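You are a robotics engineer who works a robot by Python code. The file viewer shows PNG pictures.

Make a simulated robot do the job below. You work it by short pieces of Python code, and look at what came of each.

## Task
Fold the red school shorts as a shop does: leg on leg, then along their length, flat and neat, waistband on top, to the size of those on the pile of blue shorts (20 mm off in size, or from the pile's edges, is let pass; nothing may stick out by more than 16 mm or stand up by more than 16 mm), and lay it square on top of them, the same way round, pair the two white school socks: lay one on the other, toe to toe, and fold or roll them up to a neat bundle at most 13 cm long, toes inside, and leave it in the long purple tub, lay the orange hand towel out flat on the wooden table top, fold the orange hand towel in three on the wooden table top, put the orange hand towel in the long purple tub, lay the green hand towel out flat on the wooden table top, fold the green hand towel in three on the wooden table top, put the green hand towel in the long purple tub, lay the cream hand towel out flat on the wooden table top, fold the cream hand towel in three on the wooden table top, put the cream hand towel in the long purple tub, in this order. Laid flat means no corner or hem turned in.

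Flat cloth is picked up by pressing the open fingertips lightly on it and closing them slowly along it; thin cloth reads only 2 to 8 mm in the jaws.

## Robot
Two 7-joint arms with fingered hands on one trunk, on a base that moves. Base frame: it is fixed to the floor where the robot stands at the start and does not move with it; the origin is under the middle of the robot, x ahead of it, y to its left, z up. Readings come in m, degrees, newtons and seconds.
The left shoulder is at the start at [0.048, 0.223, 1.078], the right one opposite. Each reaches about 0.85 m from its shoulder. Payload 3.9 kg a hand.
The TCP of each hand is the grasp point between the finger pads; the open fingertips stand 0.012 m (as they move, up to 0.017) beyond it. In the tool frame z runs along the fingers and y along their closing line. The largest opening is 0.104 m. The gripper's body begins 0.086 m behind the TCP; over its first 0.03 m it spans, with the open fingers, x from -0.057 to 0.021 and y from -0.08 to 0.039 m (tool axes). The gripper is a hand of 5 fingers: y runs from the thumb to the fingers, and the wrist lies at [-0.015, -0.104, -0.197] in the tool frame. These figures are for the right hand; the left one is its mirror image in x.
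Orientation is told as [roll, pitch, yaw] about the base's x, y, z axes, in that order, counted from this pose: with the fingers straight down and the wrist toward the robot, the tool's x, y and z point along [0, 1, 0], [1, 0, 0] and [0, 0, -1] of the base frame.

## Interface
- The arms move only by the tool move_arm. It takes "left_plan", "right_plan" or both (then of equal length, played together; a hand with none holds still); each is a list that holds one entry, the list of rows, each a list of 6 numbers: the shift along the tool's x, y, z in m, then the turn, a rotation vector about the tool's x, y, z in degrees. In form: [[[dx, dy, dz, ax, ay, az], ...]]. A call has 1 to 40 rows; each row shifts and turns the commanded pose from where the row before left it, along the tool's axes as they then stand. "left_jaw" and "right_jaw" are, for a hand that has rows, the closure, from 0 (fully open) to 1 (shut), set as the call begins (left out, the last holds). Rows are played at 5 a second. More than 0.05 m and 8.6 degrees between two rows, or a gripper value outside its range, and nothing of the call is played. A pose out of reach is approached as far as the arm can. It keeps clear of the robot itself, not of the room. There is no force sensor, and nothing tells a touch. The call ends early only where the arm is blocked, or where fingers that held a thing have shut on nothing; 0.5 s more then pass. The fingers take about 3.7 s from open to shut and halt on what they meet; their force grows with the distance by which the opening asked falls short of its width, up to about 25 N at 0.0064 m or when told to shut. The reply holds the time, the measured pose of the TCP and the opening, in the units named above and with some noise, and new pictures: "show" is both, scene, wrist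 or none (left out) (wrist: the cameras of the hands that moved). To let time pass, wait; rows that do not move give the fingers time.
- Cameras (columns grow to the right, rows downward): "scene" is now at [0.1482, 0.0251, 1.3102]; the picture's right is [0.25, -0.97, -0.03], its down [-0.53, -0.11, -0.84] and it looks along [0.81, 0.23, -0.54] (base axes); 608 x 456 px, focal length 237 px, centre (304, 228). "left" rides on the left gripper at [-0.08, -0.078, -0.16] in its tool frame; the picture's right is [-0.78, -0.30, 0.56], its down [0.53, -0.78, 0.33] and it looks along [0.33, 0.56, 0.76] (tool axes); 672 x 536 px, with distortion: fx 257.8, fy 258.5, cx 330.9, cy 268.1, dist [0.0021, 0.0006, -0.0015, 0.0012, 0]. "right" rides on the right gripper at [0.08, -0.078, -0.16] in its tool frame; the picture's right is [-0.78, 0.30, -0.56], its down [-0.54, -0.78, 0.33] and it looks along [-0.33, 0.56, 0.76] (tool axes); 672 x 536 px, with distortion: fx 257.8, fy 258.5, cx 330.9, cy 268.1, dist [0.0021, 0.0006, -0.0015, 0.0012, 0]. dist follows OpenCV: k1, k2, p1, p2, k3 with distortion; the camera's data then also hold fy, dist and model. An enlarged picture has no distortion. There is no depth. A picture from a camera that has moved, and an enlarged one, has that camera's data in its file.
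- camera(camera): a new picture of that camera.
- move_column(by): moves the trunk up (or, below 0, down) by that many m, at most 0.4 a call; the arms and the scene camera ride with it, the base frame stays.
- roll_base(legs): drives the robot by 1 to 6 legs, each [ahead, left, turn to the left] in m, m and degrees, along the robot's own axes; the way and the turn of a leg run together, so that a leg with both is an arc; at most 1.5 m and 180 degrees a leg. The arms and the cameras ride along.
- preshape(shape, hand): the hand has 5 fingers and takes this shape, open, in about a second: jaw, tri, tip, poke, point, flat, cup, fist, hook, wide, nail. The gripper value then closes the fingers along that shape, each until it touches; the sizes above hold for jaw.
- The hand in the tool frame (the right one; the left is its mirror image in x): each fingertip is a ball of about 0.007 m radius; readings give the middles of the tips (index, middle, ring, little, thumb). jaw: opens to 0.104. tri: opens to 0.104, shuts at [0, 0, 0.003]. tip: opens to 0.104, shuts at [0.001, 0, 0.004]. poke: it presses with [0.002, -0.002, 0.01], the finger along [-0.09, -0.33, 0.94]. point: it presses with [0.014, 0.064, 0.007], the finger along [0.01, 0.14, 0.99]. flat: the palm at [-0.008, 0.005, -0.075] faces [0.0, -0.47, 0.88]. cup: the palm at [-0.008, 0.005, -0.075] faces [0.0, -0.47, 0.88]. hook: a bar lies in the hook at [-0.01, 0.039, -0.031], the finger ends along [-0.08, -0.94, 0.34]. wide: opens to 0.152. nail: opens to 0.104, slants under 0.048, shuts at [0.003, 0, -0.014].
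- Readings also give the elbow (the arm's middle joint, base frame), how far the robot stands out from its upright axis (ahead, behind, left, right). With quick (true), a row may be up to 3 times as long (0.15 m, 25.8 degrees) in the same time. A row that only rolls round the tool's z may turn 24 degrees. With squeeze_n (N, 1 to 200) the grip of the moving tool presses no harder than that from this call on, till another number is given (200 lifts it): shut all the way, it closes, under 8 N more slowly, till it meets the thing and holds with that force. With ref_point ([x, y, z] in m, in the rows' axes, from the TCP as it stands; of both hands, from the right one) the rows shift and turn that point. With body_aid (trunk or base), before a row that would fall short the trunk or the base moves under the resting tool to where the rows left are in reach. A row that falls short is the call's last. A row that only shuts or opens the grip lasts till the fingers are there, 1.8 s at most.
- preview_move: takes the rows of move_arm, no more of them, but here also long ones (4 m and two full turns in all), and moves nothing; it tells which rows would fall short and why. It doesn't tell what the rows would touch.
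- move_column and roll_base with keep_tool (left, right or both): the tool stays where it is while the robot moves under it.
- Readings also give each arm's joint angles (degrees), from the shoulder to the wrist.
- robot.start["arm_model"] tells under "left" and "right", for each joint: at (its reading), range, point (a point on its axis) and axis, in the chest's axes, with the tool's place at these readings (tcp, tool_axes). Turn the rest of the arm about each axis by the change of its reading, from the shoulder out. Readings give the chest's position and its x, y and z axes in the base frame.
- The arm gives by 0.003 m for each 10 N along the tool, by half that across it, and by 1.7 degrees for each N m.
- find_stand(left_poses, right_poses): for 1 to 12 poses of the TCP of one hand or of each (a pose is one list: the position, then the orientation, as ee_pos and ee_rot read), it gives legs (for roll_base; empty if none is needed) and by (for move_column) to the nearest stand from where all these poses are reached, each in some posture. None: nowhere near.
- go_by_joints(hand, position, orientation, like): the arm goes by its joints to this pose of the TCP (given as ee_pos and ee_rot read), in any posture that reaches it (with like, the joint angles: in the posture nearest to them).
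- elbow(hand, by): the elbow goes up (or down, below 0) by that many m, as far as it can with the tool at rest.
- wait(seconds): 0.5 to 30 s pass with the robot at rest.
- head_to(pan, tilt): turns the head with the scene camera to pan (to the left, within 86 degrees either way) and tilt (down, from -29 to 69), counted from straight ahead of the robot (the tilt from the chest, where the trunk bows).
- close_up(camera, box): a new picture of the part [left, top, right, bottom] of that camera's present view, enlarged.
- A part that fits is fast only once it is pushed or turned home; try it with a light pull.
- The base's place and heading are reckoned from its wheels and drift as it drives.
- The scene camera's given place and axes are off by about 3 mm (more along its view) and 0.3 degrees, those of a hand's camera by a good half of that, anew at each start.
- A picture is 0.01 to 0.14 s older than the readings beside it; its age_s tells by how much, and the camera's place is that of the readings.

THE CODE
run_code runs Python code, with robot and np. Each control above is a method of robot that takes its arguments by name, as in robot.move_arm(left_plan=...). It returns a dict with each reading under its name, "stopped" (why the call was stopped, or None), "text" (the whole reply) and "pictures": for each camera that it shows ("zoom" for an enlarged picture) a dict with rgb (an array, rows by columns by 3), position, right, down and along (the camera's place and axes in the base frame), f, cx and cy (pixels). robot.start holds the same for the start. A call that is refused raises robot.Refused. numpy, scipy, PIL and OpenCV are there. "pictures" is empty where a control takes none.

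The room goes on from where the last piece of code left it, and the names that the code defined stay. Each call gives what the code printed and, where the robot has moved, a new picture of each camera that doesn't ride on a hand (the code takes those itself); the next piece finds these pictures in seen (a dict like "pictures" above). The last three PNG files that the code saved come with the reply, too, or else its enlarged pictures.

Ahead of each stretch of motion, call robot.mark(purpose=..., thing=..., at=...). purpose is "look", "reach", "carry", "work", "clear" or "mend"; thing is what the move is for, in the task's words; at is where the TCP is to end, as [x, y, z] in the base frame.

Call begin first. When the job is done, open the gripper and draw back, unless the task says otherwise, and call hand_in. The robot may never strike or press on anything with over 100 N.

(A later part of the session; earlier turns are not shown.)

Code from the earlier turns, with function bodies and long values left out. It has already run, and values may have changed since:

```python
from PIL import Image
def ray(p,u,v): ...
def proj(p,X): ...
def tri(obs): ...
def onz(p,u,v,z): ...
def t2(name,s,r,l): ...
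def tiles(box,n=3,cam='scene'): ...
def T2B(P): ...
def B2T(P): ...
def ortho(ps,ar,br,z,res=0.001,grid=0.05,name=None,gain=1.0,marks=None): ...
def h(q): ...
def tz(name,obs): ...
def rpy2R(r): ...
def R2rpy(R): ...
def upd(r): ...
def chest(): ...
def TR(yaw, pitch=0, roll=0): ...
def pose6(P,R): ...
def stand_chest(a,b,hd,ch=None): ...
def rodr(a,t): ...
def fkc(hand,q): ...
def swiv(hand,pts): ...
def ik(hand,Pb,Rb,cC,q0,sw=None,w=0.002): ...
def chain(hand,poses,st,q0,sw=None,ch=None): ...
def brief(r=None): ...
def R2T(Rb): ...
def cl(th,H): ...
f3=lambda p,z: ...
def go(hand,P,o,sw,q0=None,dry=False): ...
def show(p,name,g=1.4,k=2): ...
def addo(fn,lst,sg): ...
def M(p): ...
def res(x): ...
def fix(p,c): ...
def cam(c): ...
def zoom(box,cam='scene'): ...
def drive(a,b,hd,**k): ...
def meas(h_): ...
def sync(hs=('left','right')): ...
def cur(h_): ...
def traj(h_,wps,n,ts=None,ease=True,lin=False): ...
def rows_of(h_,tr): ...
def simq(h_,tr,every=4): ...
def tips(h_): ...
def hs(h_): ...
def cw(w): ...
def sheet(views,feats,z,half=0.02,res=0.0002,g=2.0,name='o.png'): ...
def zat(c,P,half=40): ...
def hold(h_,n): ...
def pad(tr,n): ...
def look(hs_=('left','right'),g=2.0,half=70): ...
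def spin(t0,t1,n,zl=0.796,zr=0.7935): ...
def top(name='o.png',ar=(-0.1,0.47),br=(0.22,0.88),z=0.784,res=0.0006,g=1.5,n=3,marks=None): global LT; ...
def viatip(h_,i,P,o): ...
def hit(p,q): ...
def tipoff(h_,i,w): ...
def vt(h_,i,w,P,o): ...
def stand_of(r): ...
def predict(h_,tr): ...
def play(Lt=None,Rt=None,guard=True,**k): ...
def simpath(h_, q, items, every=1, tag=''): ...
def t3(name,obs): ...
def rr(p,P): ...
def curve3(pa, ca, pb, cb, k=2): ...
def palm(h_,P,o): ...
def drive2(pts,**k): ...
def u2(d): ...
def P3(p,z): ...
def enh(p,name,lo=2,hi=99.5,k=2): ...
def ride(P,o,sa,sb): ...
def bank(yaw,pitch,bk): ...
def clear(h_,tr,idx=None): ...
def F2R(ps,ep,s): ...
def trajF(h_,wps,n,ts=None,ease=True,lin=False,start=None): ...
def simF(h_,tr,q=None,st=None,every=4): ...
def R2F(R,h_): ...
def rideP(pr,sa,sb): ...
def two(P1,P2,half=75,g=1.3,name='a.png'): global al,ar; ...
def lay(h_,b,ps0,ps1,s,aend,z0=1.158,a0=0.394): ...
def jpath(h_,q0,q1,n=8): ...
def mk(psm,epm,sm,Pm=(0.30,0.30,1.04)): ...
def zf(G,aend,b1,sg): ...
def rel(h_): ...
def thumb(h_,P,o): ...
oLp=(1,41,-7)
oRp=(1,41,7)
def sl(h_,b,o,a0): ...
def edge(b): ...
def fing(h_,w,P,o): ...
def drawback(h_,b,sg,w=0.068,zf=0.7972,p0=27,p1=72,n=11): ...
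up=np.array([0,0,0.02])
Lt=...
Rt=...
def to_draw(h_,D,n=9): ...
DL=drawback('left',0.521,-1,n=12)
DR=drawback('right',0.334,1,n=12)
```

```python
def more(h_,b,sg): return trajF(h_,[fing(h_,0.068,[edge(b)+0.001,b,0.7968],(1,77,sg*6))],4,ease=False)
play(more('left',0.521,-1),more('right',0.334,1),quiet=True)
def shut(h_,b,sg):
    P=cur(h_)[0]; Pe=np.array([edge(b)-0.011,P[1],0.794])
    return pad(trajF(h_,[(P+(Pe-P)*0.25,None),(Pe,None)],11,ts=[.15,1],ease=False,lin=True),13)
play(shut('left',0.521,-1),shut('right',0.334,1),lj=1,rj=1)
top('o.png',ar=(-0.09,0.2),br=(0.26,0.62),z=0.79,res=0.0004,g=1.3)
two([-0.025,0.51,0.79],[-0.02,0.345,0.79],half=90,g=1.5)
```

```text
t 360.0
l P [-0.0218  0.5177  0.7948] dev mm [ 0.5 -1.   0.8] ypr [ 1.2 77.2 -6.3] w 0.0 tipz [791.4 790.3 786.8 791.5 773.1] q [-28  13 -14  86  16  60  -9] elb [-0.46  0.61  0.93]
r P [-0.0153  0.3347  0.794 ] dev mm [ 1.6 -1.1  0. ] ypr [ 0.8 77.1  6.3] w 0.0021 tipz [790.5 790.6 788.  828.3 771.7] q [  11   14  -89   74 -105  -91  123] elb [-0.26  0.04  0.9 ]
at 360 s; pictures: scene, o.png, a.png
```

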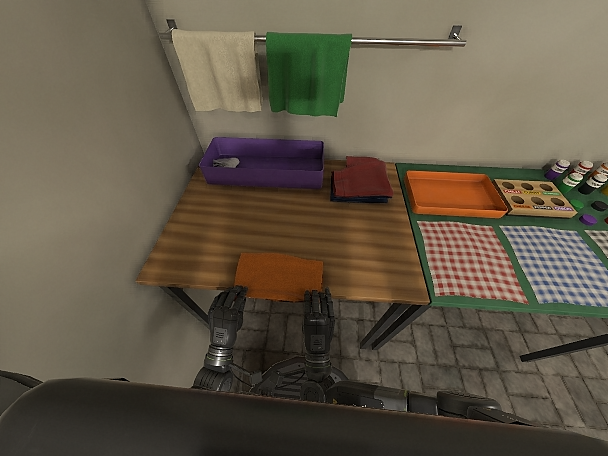

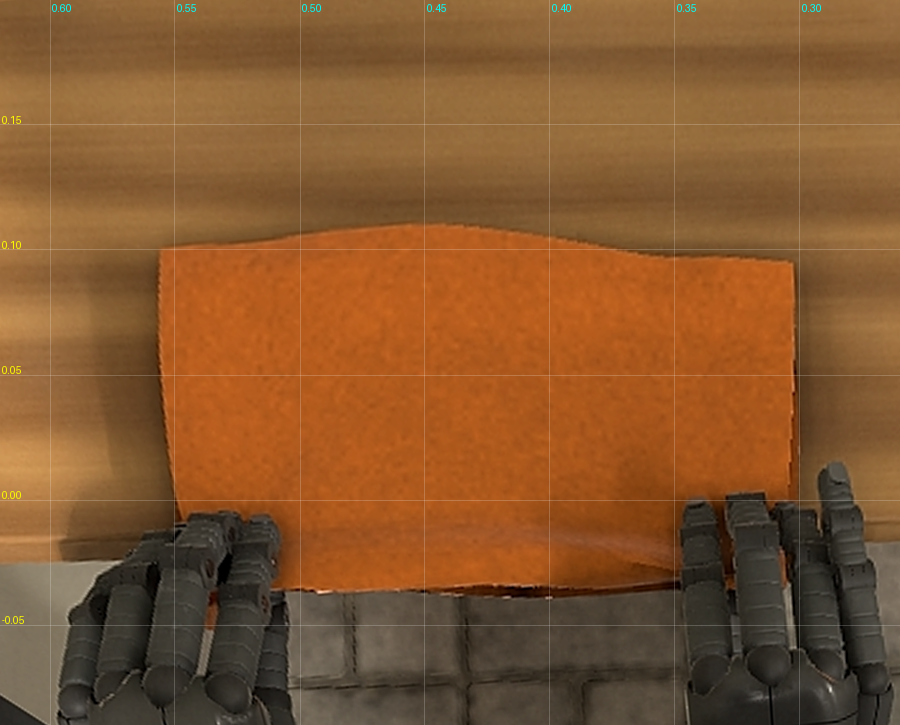

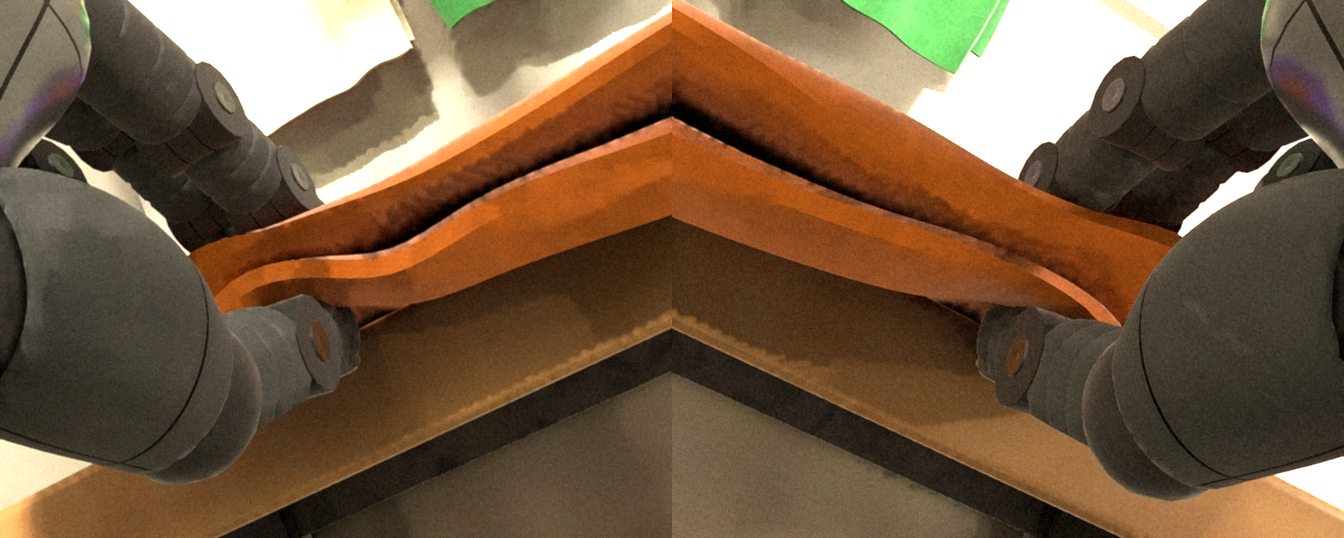

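```python
robot.mark(purpose='carry',thing='orange hand towel',at=list(map(float,T2B([0.483,0.413,0.82]))))
def lift(h_,sg,db):
    P=cur(h_)[0]
    return trajF(h_,[(P+[0.012,0,0.05],TR(1,68,sg*6)),(P+[0.06,db*0.2,0.14],TR(1,55,sg*6)),(P+[0.13,db,0.225],TR(1,50,sg*6))],13)
play(lift('left',-1,0.035),lift('right',1,0.035))
drive(-0.115,0.36,0); sync()
c=zat('scene',[0.42,0.5,0.92],110); show(c,'c.png',1.3,2)
two(B2T(meas('left')[0])+[0.02,-0.03,-0.06],B2T(meas('right')[0])+[0.02,0.03,-0.06],half=200,g=1.4)
```

```text
t 363.4
l P [0.1083 0.5536 1.0197] dev mm [ 0.6 -0.1  0.7] ypr [ 0.7 50.5 -6. ] w 0.0 tipz [1012.8 1011.6 1010.4 1019.7 1000.2] q [ -9   8   6 138  14 -40   2] elb [-0.36  0.59  0.89]
r P [0.114  0.3704 1.0185] dev mm [ 0.8 -0.5 -0.5] ypr [ 1.3 50.4  5.8] w 0.0 tipz [1013.1 1011.2 1009.7 1045.4  997.9] q [ 30  10 -66 120 -46 -79  64] elb [-0.15  0.06  0.93]
leg [0.2199 0.0358] -0.5999999999999996
stopped: None t 365.6
l P [0.3301 0.5876 1.0193] ypr [ 0.4 50.1 -6.1] w 0.0 q [ -9   8   6 138  14 -41   2] elb [-0.136  0.629  0.892]
r P [0.3346 0.4046 1.0182] ypr [ 0.9 50.4  5.8] w 0.0 q [ 30  10 -66 120 -46 -79  64] elb [0.065 0.097 0.934]
base [-0.1148  0.3614] -0.2 chest [-0.1398  0.3588  1.2149] pitch 0.9 out [0.48, 0.35, 0.33, 0.33] [-0.329, 0.062]
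at 366 s; pictures: scene, c.png, a.png
```

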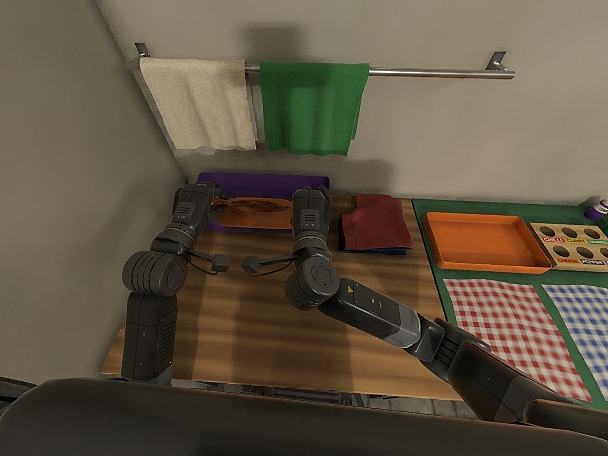

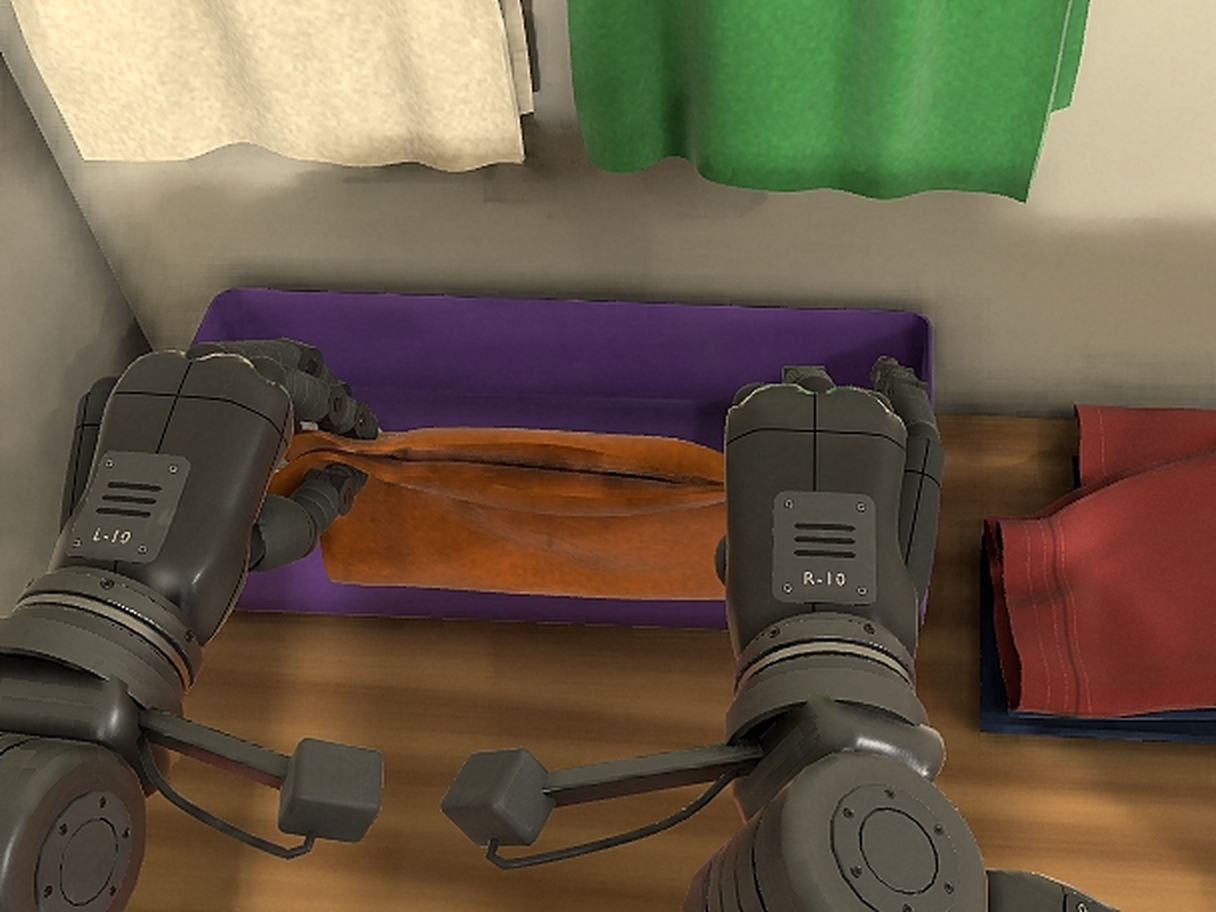

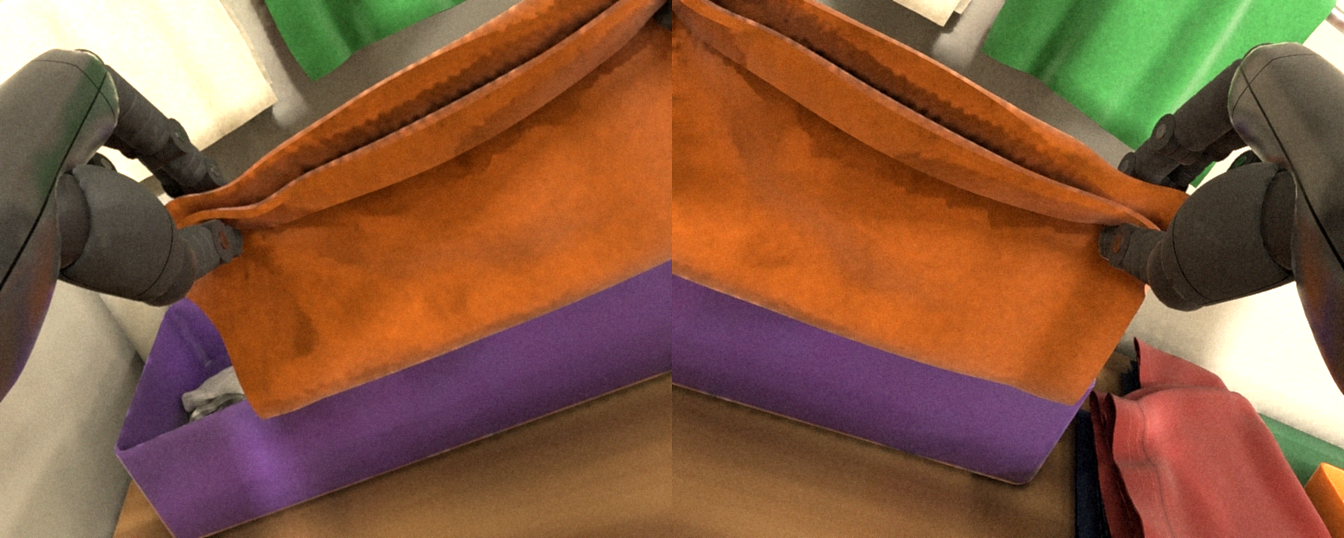

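```python
import inspect
print(brief())
```

```text
l P [0.3301 0.5876 1.0193] ypr [ 0.4 50.1 -6.1] w 0.0 q [ -9   8   6 138  14 -41   2] elb [-0.136  0.629  0.892]
r P [0.3346 0.4046 1.0182] ypr [ 0.9 50.4  5.8] w 0.0 q [ 30  10 -66 120 -46 -79  64] elb [0.065 0.097 0.934]
base [-0.1148  0.3614] -0.2 chest [-0.1398  0.3588  1.2149] pitch 0.9 out [0.48, 0.35, 0.33, 0.33] [-0.329, 0.062]
None
at 366 s; pictures: none, as the robot has not moved
```

```python
p=cam('scene'); show(p,'s.png',1.2,2)
```

```text
at 366 s; pictures: s.png
```

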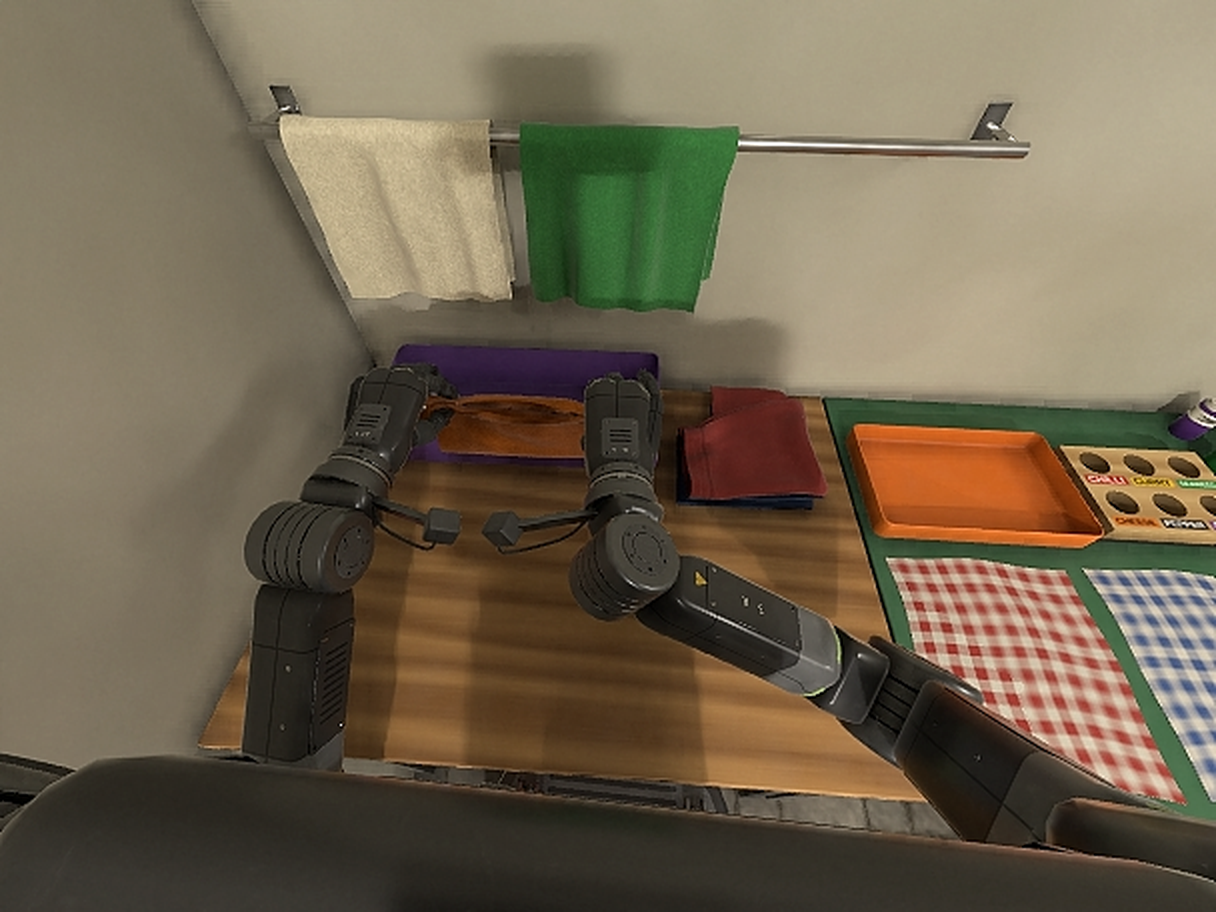

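```python
pl=cam('left'); pr_=cam('right')
Image.fromarray(np.clip(np.hstack([pl['rgb'],pr_['rgb']])*1.5,0,255).astype(np.uint8)).save('a.png')
def tubpath(b,sg,dz=0):
    o=lambda p:(1,p,sg*6)
    return [((0.40,b,1.02),o(50)),((0.47,b,1.01),o(50)),((0.52,b,0.945+dz*0.3),o(55)),((0.57,b,0.925+dz*0.6),o(55)),((0.555,b,0.90+dz),o(42)),((0.53,b,0.872+dz),o(28)),((0.503,b,0.843+dz),o(14)),((0.483,b,0.82+dz),o(7))]
Lt=traj('left',tubpath(0.597,-1),30); Rt=traj('right',tubpath(0.414,1),30)
clear('left',Lt,range(2,30,3)); clear('right',Rt,range(2,30,3))
print(tips('left'),tips('right'))
```

```text
2 P [0.355 0.592 1.02 ] cam [0.177 0.528 1.068] wr [0.138 0.625 1.065] fore@rim z 1.255 elb [-0.11  0.63  0.89] q [ -4   9   6 134  14 -41   2]
5 P [0.391 0.597 1.02 ] cam [0.214 0.531 1.068] wr [0.174 0.629 1.065] fore@rim z 1.229 elb [-0.07  0.63  0.89] q [  2   9   5 127  14 -41   2]
8 P [0.438 0.597 1.017] cam [0.261 0.531 1.065] wr [0.221 0.629 1.062] fore@rim z 1.184 elb [-0.03  0.63  0.9 ] q [  9   9   3 118  14 -39   1]
11 P [0.482 0.597 1.001] cam [0.304 0.531 1.047] wr [0.265 0.629 1.044] fore@rim z 1.118 elb [-0.    0.63  0.91] q [ 14   9   2 107  14 -33   0]
14 P [0.514 0.597 0.95 ] cam [0.334 0.531 0.982] wr [0.294 0.629 0.976] fore@rim z 1.003 elb [-0.    0.64  0.91] q [ 15  10  -2  93  16 -15  -2]
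17 P [0.569 0.597 0.928] cam [0.388 0.531 0.96 ] wr [0.349 0.629 0.954] fore@rim z 0.959 elb [0.05 0.64 0.93] q [25 11 -6 76 18 -6 -2]
20 P [0.551 0.597 0.895] cam [0.386 0.531 0.975] wr [0.346 0.629 0.979] fore@rim z 0.990 elb [0.05 0.63 0.93] q [ 25  10  -4  80  15 -27   0]
23 P [0.523 0.597 0.864] cam [0.384 0.532 0.985] wr [0.347 0.63  0.999] fore@rim z 1.014 elb [0.05 0.64 0.93] q [ 26  10  -3  83  14 -46   3]
26 P [0.5   0.597 0.839] cam [0.388 0.532 0.986] wr [0.354 0.63  1.006] fore@rim z 1.020 elb [0.06 0.64 0.93] q [ 27  10  -4  82  14 -58   4]
29 P [0.483 0.597 0.82 ] cam [0.386 0.532 0.977] wr [0.355 0.63  1.   ] fore@rim z 1.013 elb [0.06 0.64 0.93] q [ 27  10  -4  81  14 -62   5]
2 P [0.359 0.41  1.02 ] cam [0.18  0.47  1.067] wr [0.143 0.371 1.064] fore@rim z 1.565 elb [0.08 0.1  0.94] q [ 32   9 -65 115 -43 -76  65]
5 P [0.395 0.414 1.02 ] cam [0.215 0.474 1.068] wr [0.179 0.375 1.065] fore@rim z 1.374 elb [0.09 0.11 0.95] q [ 35   8 -62 109 -40 -72  66]
8 P [0.442 0.414 1.016] cam [0.262 0.474 1.064] wr [0.226 0.375 1.062] fore@rim z 1.217 elb [0.11 0.11 0.96] q [ 39   7 -60 101 -38 -66  69]
11 P [0.484 0.414 0.999] cam [0.304 0.474 1.044] wr [0.268 0.375 1.041] fore@rim z 1.107 elb [0.12 0.12 0.97] q [ 42   6 -59  91 -39 -59  74]
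14 P [0.516 0.414 0.948] cam [0.333 0.474 0.981] wr [0.297 0.375 0.975] fore@rim z 0.977 elb [0.12 0.13 0.97] q [ 41   4 -61  76 -53 -51  90]
17 P [0.569 0.414 0.927] cam [0.386 0.474 0.959] wr [0.351 0.375 0.953] fore@rim z 0.941 elb [0.14 0.16 0.99] q [ 47  -1 -62  57 -59 -43 103]
20 P [0.551 0.414 0.894] cam [0.383 0.474 0.975] wr [0.347 0.375 0.979] fore@rim z 0.975 elb [0.14 0.15 1.  ] q [ 47   0 -60  63 -32 -46  81]
23 P [0.523 0.414 0.864] cam [0.382 0.474 0.985] wr [0.349 0.375 1.   ] fore@rim z 0.999 elb [0.15 0.15 1.  ] q [ 48   1 -59  65 -11 -53  67]
26 P [0.499 0.414 0.839] cam [0.386 0.475 0.985] wr [0.356 0.376 1.006] fore@rim z 1.007 elb [0.15 0.15 1.  ] q [ 49   0 -58  64   2 -58  60]
29 P [0.483 0.414 0.82 ] cam [0.384 0.475 0.977] wr [0.356 0.376 1.   ] fore@rim z 1.000 elb [0.15 0.16 1.  ] q [ 48  -1 -58  63   6 -61  58]
[[0.3349 0.5824 1.0193]
 [0.3365 0.5935 1.0181]
 [0.3324 0.6142 1.017 ]
 [0.3244 0.6323 1.0263]
 [0.3239 0.5875 1.0068]] [[0.3391 0.4112 1.0198]
 [0.3407 0.3964 1.0179]
 [0.3384 0.3769 1.0164]
 [0.3537 0.3608 1.0521]
 [0.3268 0.4054 1.0046]]
at 366 s; pictures: a.png
```

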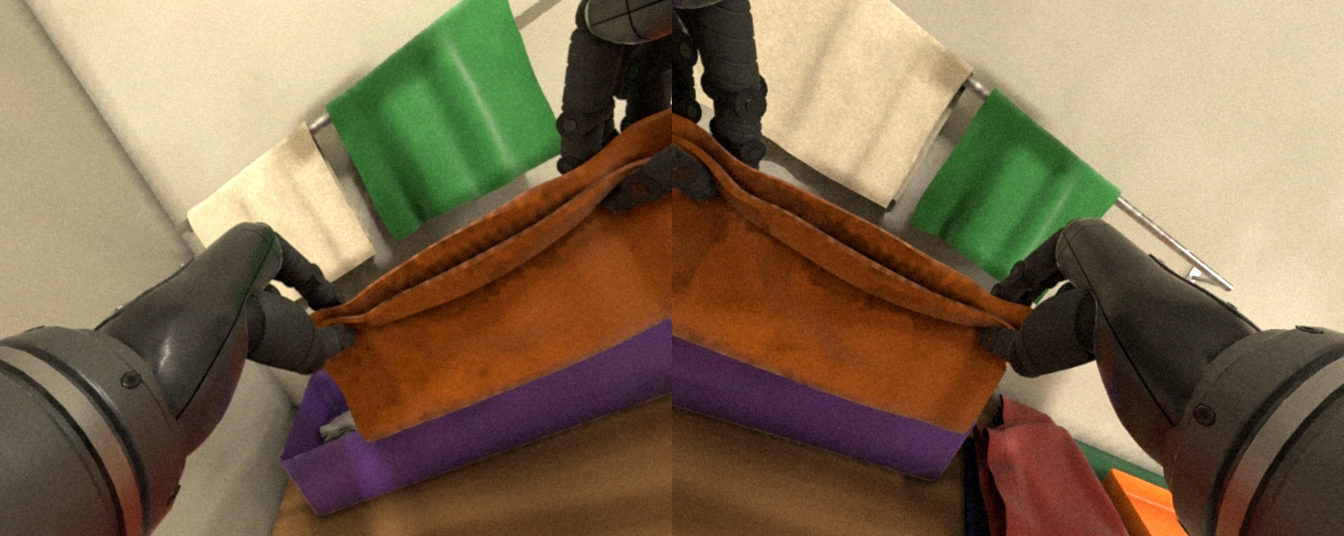

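```python
robot.mark(purpose='carry',thing='orange hand towel',at=list(map(float,T2B([0.483,0.505,0.82]))))
Lt=traj('left',tubpath(0.597,-1)[:4],17); Rt=traj('right',tubpath(0.414,1)[:4],17)
play(Lt,Rt)
hs('left');hs('right')
pl=cam('left'); pr_=cam('right')
Image.fromarray(np.clip(np.hstack([pl['rgb'],pr_['rgb']])*1.7,0,255).astype(np.uint8)).save('a.png')
z=zat('scene',[0.5,0.5,0.85],110); show(z,'s.png',1.5,1.5)
```

```text
t 370.8
l P [0.5691 0.5967 0.9256] dev mm [-0.9 -0.3  0.6] ypr [ 1.  55.1 -6. ] w 0.0 tipz [919.  918.  916.5 925.2 905.6] q [24 12 -7 76 10 -6  7] elb [0.05 0.64 0.93]
r P [0.5688 0.4136 0.9252] dev mm [-1.2 -0.4  0.2] ypr [ 1.1 54.8  5.9] w 0.0 tipz [920.2 918.3 916.7 953.4 904.1] q [ 46  -1 -59  58 -61 -42 102] elb [0.14 0.16 0.99]
l P [0.5691 0.5967 0.9256] dev mm [-0.9 -0.3  0.6] ypr [ 1.  55.1 -6. ] w 0.0 tipz [919.  918.  916.5 925.2 905.6] q [24 12 -7 76 10 -6  7] elb [0.05 0.64 0.93]
r P [0.5688 0.4136 0.9252] dev mm [-1.2 -0.4  0.2] ypr [ 1.1 54.8  5.9] w 0.0 tipz [920.2 918.3 916.7 953.4 904.1] q [ 46  -1 -59  58 -61 -42 102] elb [0.14 0.16 0.99]
at 371 s; pictures: scene, a.png, s.png
```

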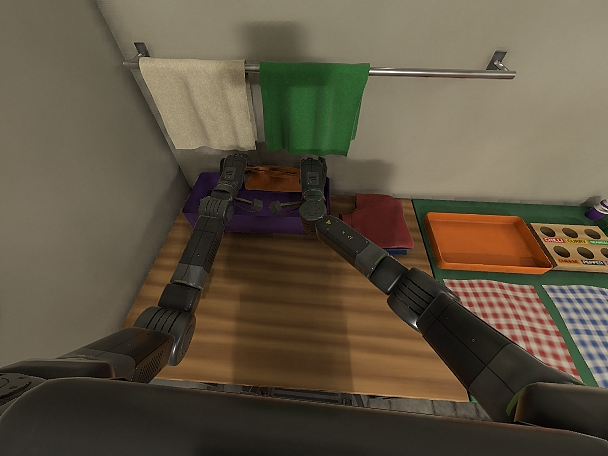

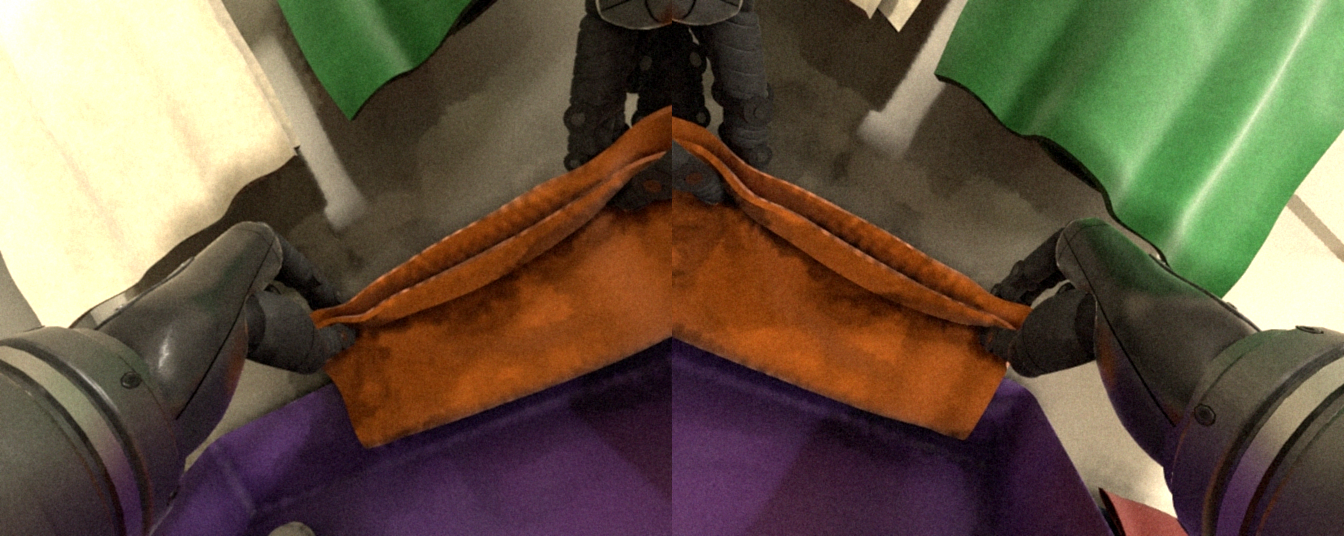

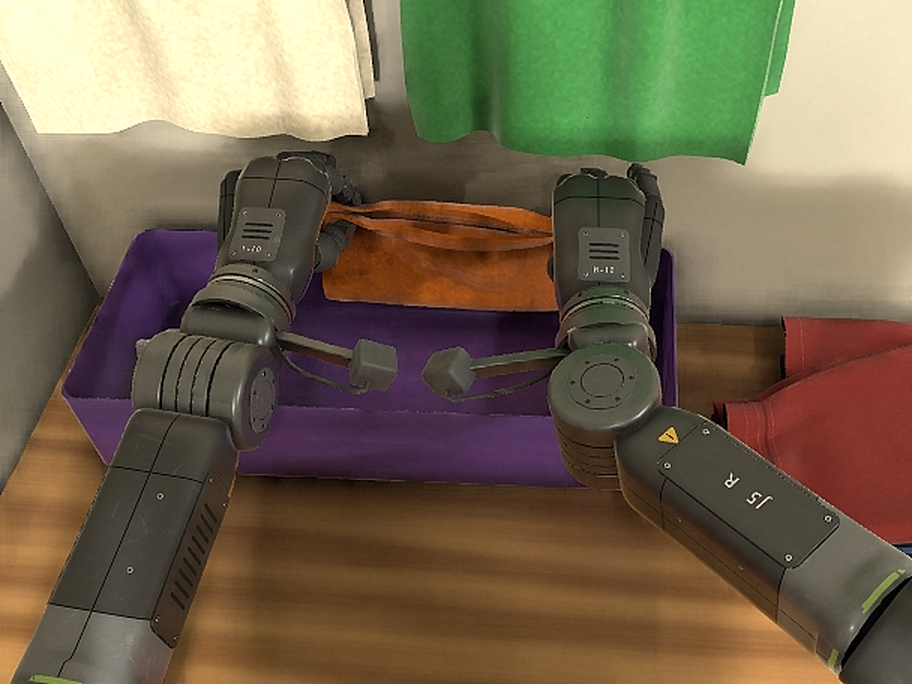

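```python
for z_ in (0.80,0.81): print(B2T(onz(pl,365,446,z_)),B2T(onz(pr_,294,438,z_)))
Lt=traj('left',tubpath(0.597,-1)[4:],14); Rt=traj('right',tubpath(0.414,1)[4:],14)
play(Lt,Rt)
pl=cam('left'); pr_=cam('right')
Image.fromarray(np.clip(np.hstack([pl['rgb'],pr_['rgb']])*1.7,0,255).astype(np.uint8)).save('a.png')
z=zat('scene',[0.5,0.5,0.85],110); show(z,'s.png',1.5,1.5)
```

```text
[0.6059 0.6525 0.8   ] [0.615 0.365 0.8  ]
[0.5921 0.6449 0.81  ] [0.6008 0.3719 0.81  ]
t 374.0
l P [0.4811 0.5962 0.8208] dev mm [-1.9 -0.8  0.8] ypr [ 1.   7.1 -6.2] w 0.0 tipz [810.6 808.6 810.4 822.6 808.9] q [ 27  15 -10  82  17 -61  10] elb [0.06 0.66 0.94]
r P [0.4809 0.4136 0.8203] dev mm [-2.1 -0.4  0.3] ypr [0.9 7.2 6. ] w 0.0 tipz [810.2 808.9 809.6 825.2 808.7] q [ 46  -1 -55  64   4 -62  56] elb [0.14 0.16 0.99]
at 374 s; pictures: scene, a.png, s.png
```

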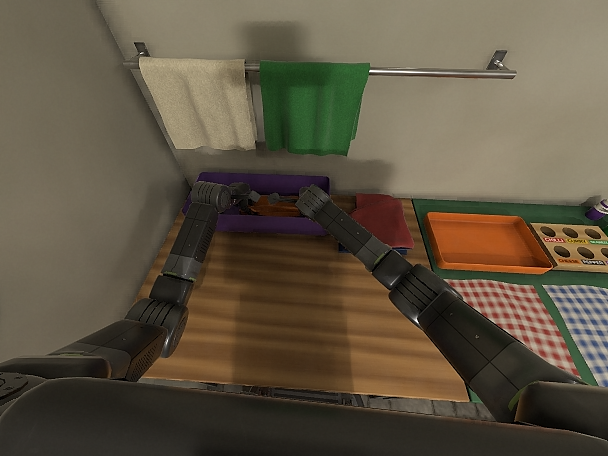

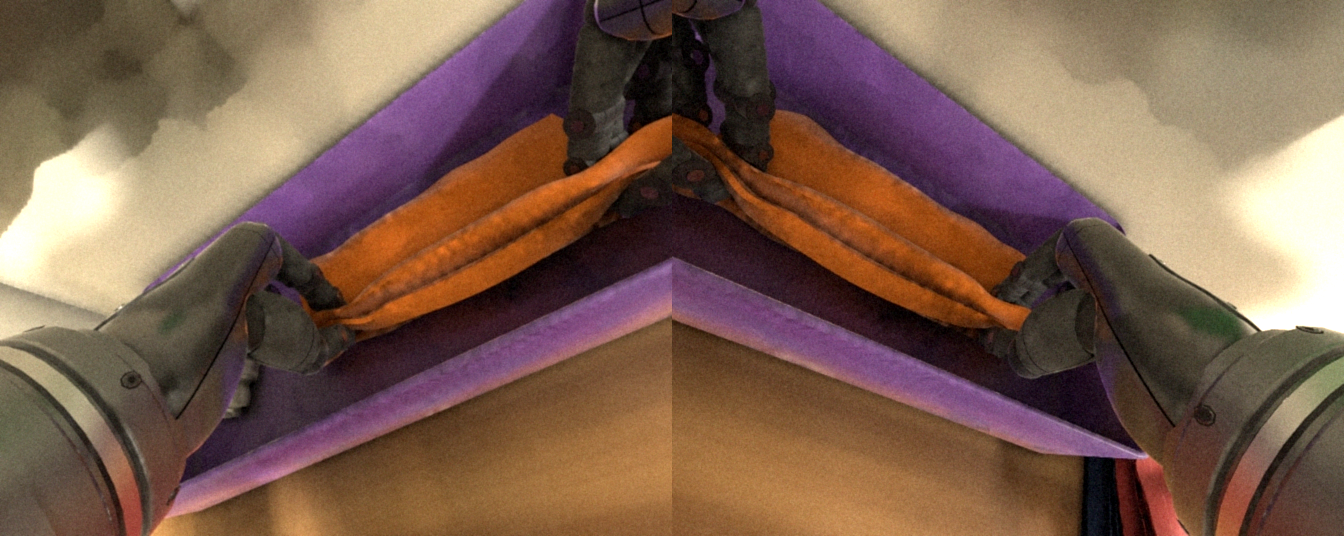

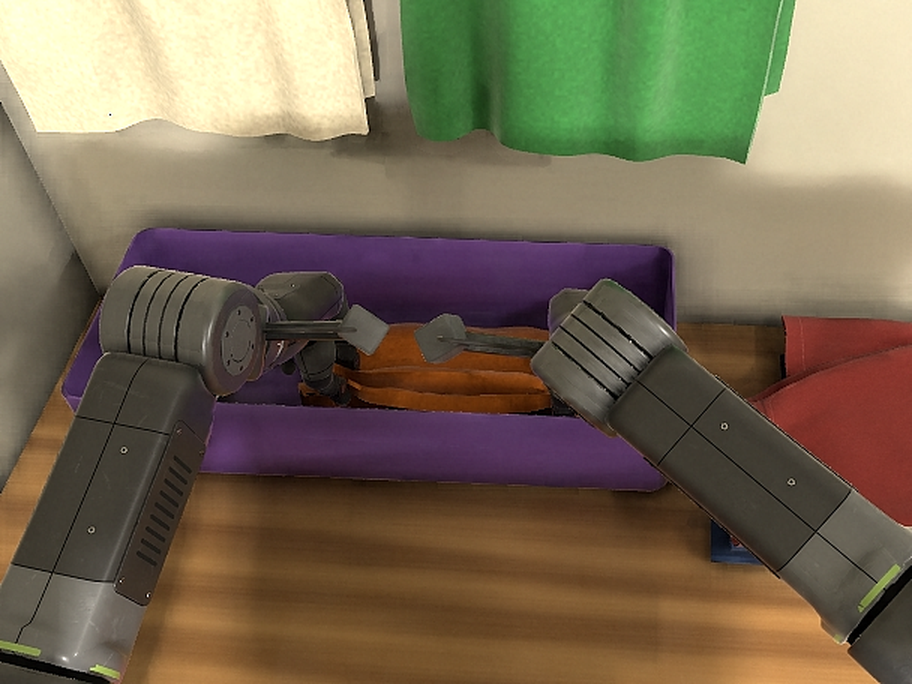

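```python
z=zat('scene',[0.52,0.5,0.81],55); show(z,'s.png',2.0,2)
two([0.50,0.53,0.80],[0.50,0.48,0.80],130,2.0)
zs=z
```

```text
at 374 s; pictures: s.png, a.png
```

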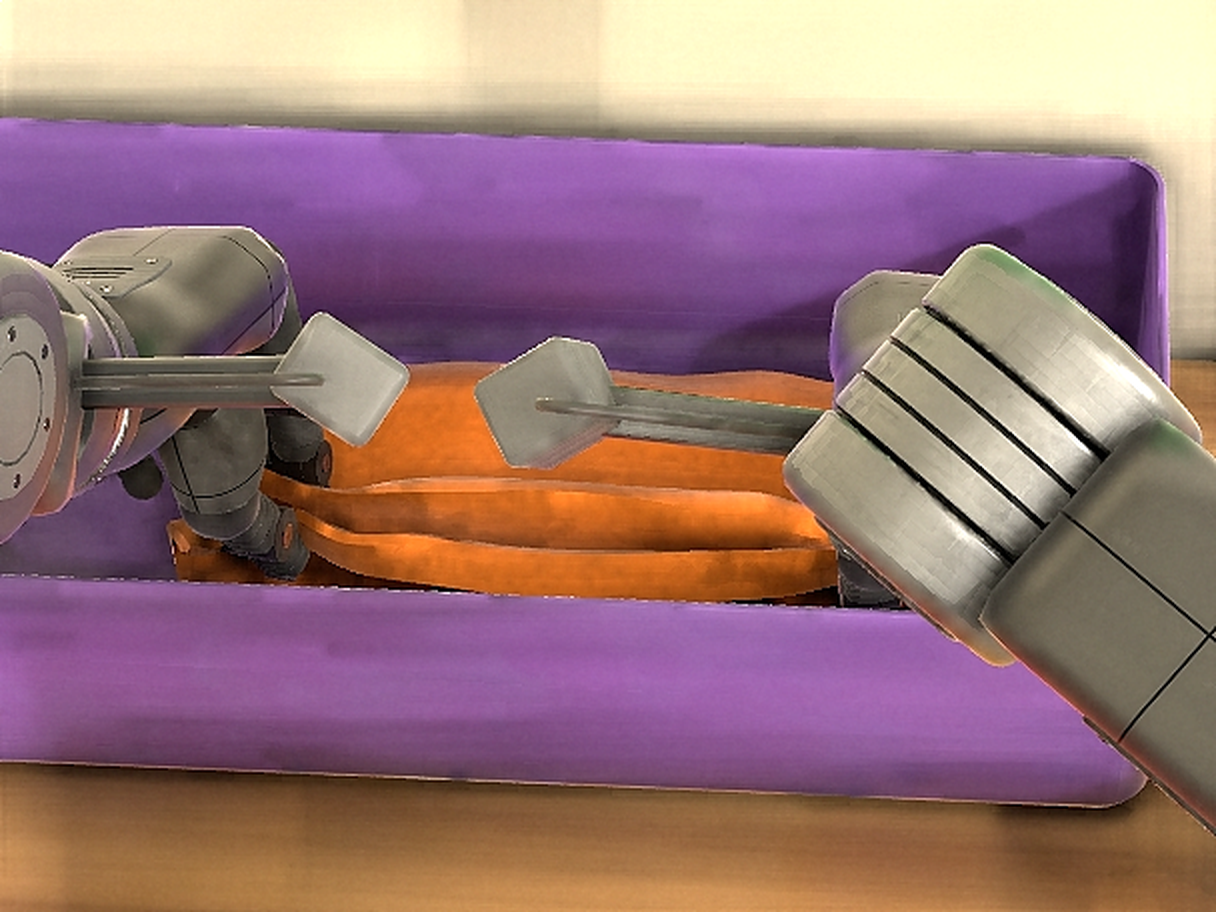

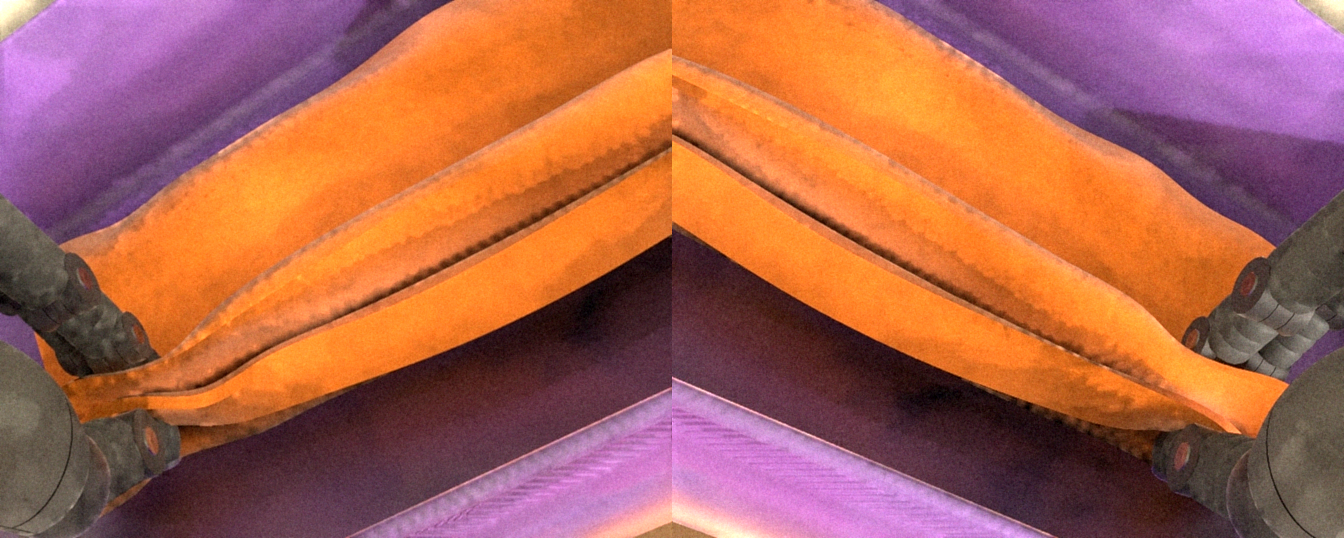

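```python
Lt=traj('left',[((0.472,0.597,0.819),(1,0,-6))],3,ease=False); Rt=traj('right',[((0.472,0.414,0.819),(1,0,6))],3,ease=False)
play(Lt,Rt,quiet=True)
robot.mark(purpose='clear',thing='orange hand towel',at=list(map(float,T2B([0.465,0.505,0.90]))))
def out_(h_,b,sg,dz=0):
    return traj(h_,[((0.470,b,0.821+dz),(1,-1,sg*6)),((0.466,b,0.835+dz),(1,-1,sg*6)),((0.462,b,0.865+dz),(1,2,sg*6)),((0.455,b,0.905),(1,12,sg*6))],13,ts=[.3,.55,.78,1],ease=False)
play(out_('left',0.597,-1),out_('right',0.414,1),lj=cw(0.024),rj=cw(0.024))
z=zat('scene',[0.52,0.5,0.81],70); show(z,'s.png',2.0,2)
pl=cam('left'); pr_=cam('right')
Image.fromarray(np.clip(np.hstack([pl['rgb'],pr_['rgb']])*1.9,0,255).astype(np.uint8)).save('a.png')
```

```text
t 378.3
l P [0.4532 0.5966 0.9055] dev mm [-1.8 -0.4  0.5] ypr [ 1.2 11.8 -6. ] w 0.0248 tipz [898.5 898.  899.6 909.6 891.2] q [ 25  17  -8 100  17 -72  14] elb [0.04 0.68 0.94]
r P [0.4529 0.4136 0.9051] dev mm [-2.1 -0.4  0.1] ypr [ 0.8 12.1  6. ] w 0.0255 tipz [898.6 896.9 899.3 910.6 891.2] q [ 48   4 -56  84   3 -75  58] elb [0.15 0.13 1.  ]
at 378 s; pictures: scene, s.png, a.png
```

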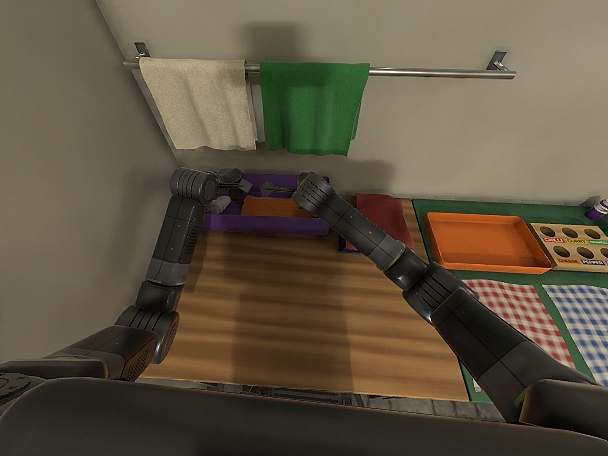

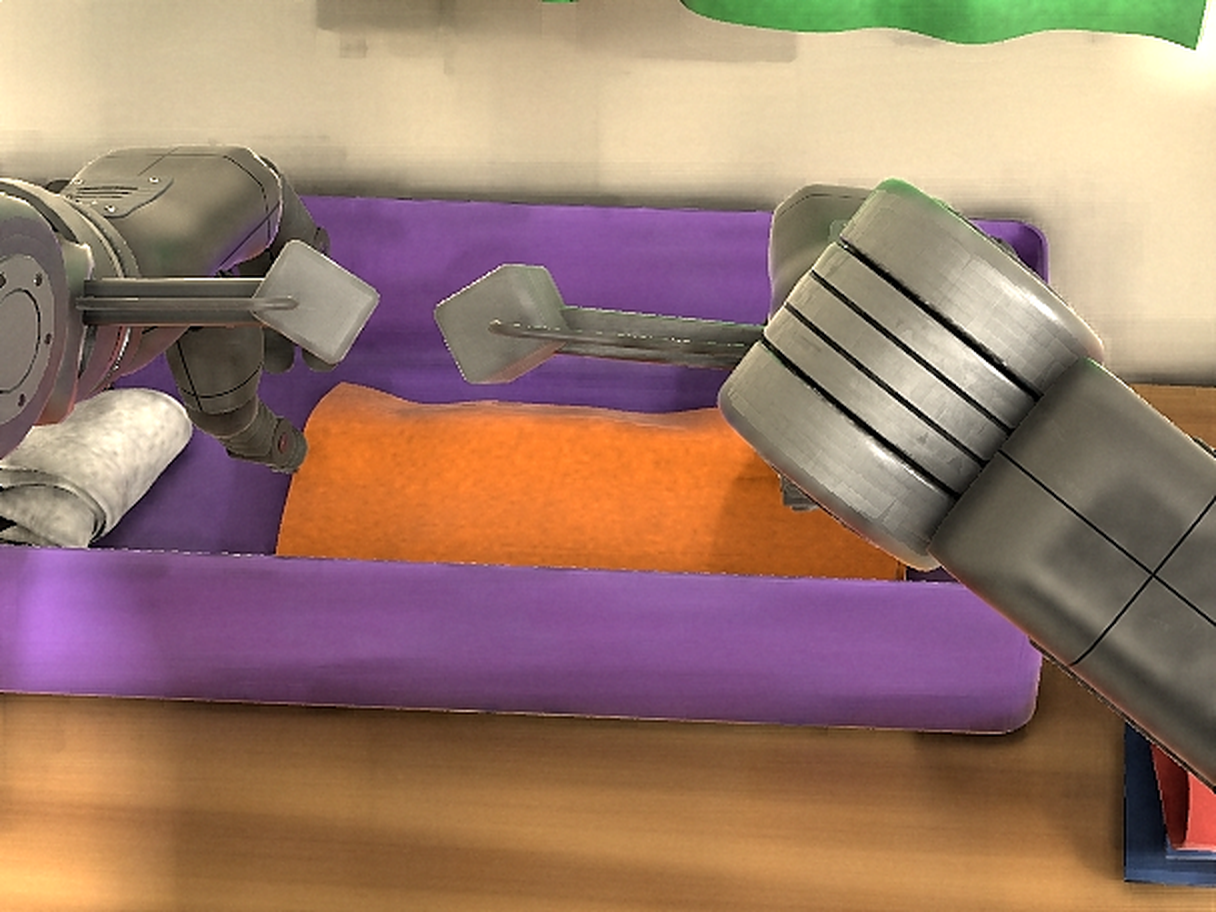

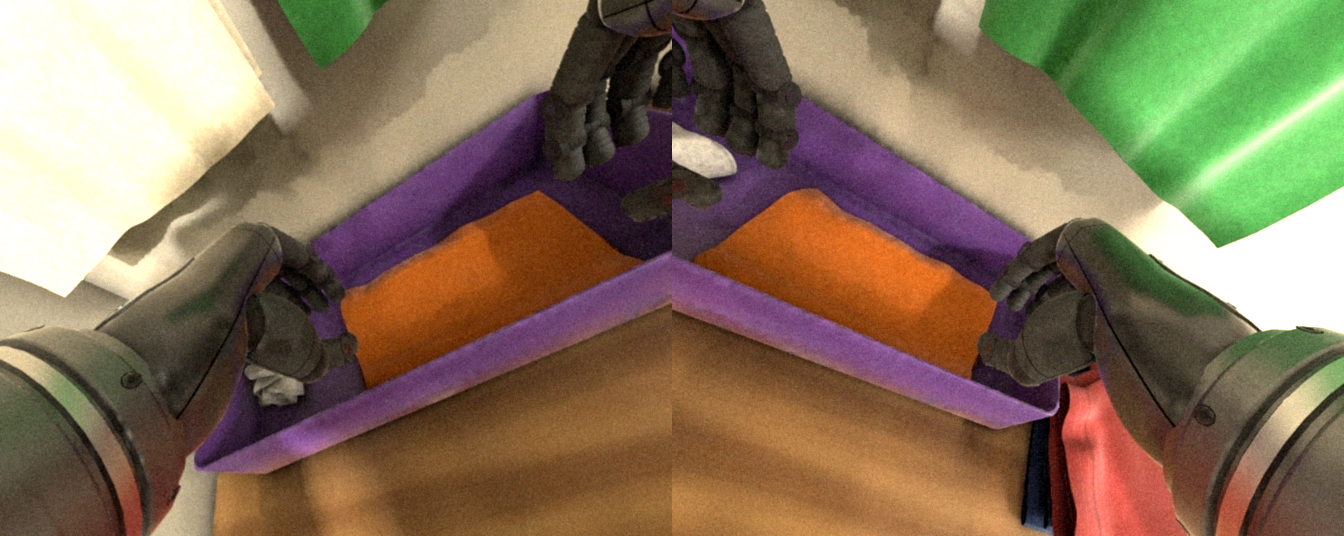

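```python
brief()
zs=zat('scene',[0.53,0.40,1.03],70); show(zs,'s.png',1.3,2)
gl=zat('left',[0.53,0.47,1.02],170); gr=zat('right',[0.53,0.33,1.02],170)
show(gl,'l.png',1.1,2); show(gr,'r.png',1.1,2)
```

```text
l P [0.4532 0.5966 0.9055] ypr [ 1.2 11.8 -6. ] w 0.0248 q [ 25  17  -8 100  17 -72  14] elb [0.044 0.675 0.936]
r P [0.4529 0.4136 0.9051] ypr [ 0.8 12.1  6. ] w 0.0255 q [ 48   4 -56  84   3 -75  58] elb [0.146 0.131 0.998]
base [-0.1148  0.3615] -0.2 chest [-0.1389  0.3592  1.215 ] pitch 1.0 out [0.62, 0.35, 0.38, 0.3] [-0.329, 0.062]
at 378 s; pictures: s.png, l.png, r.png
```

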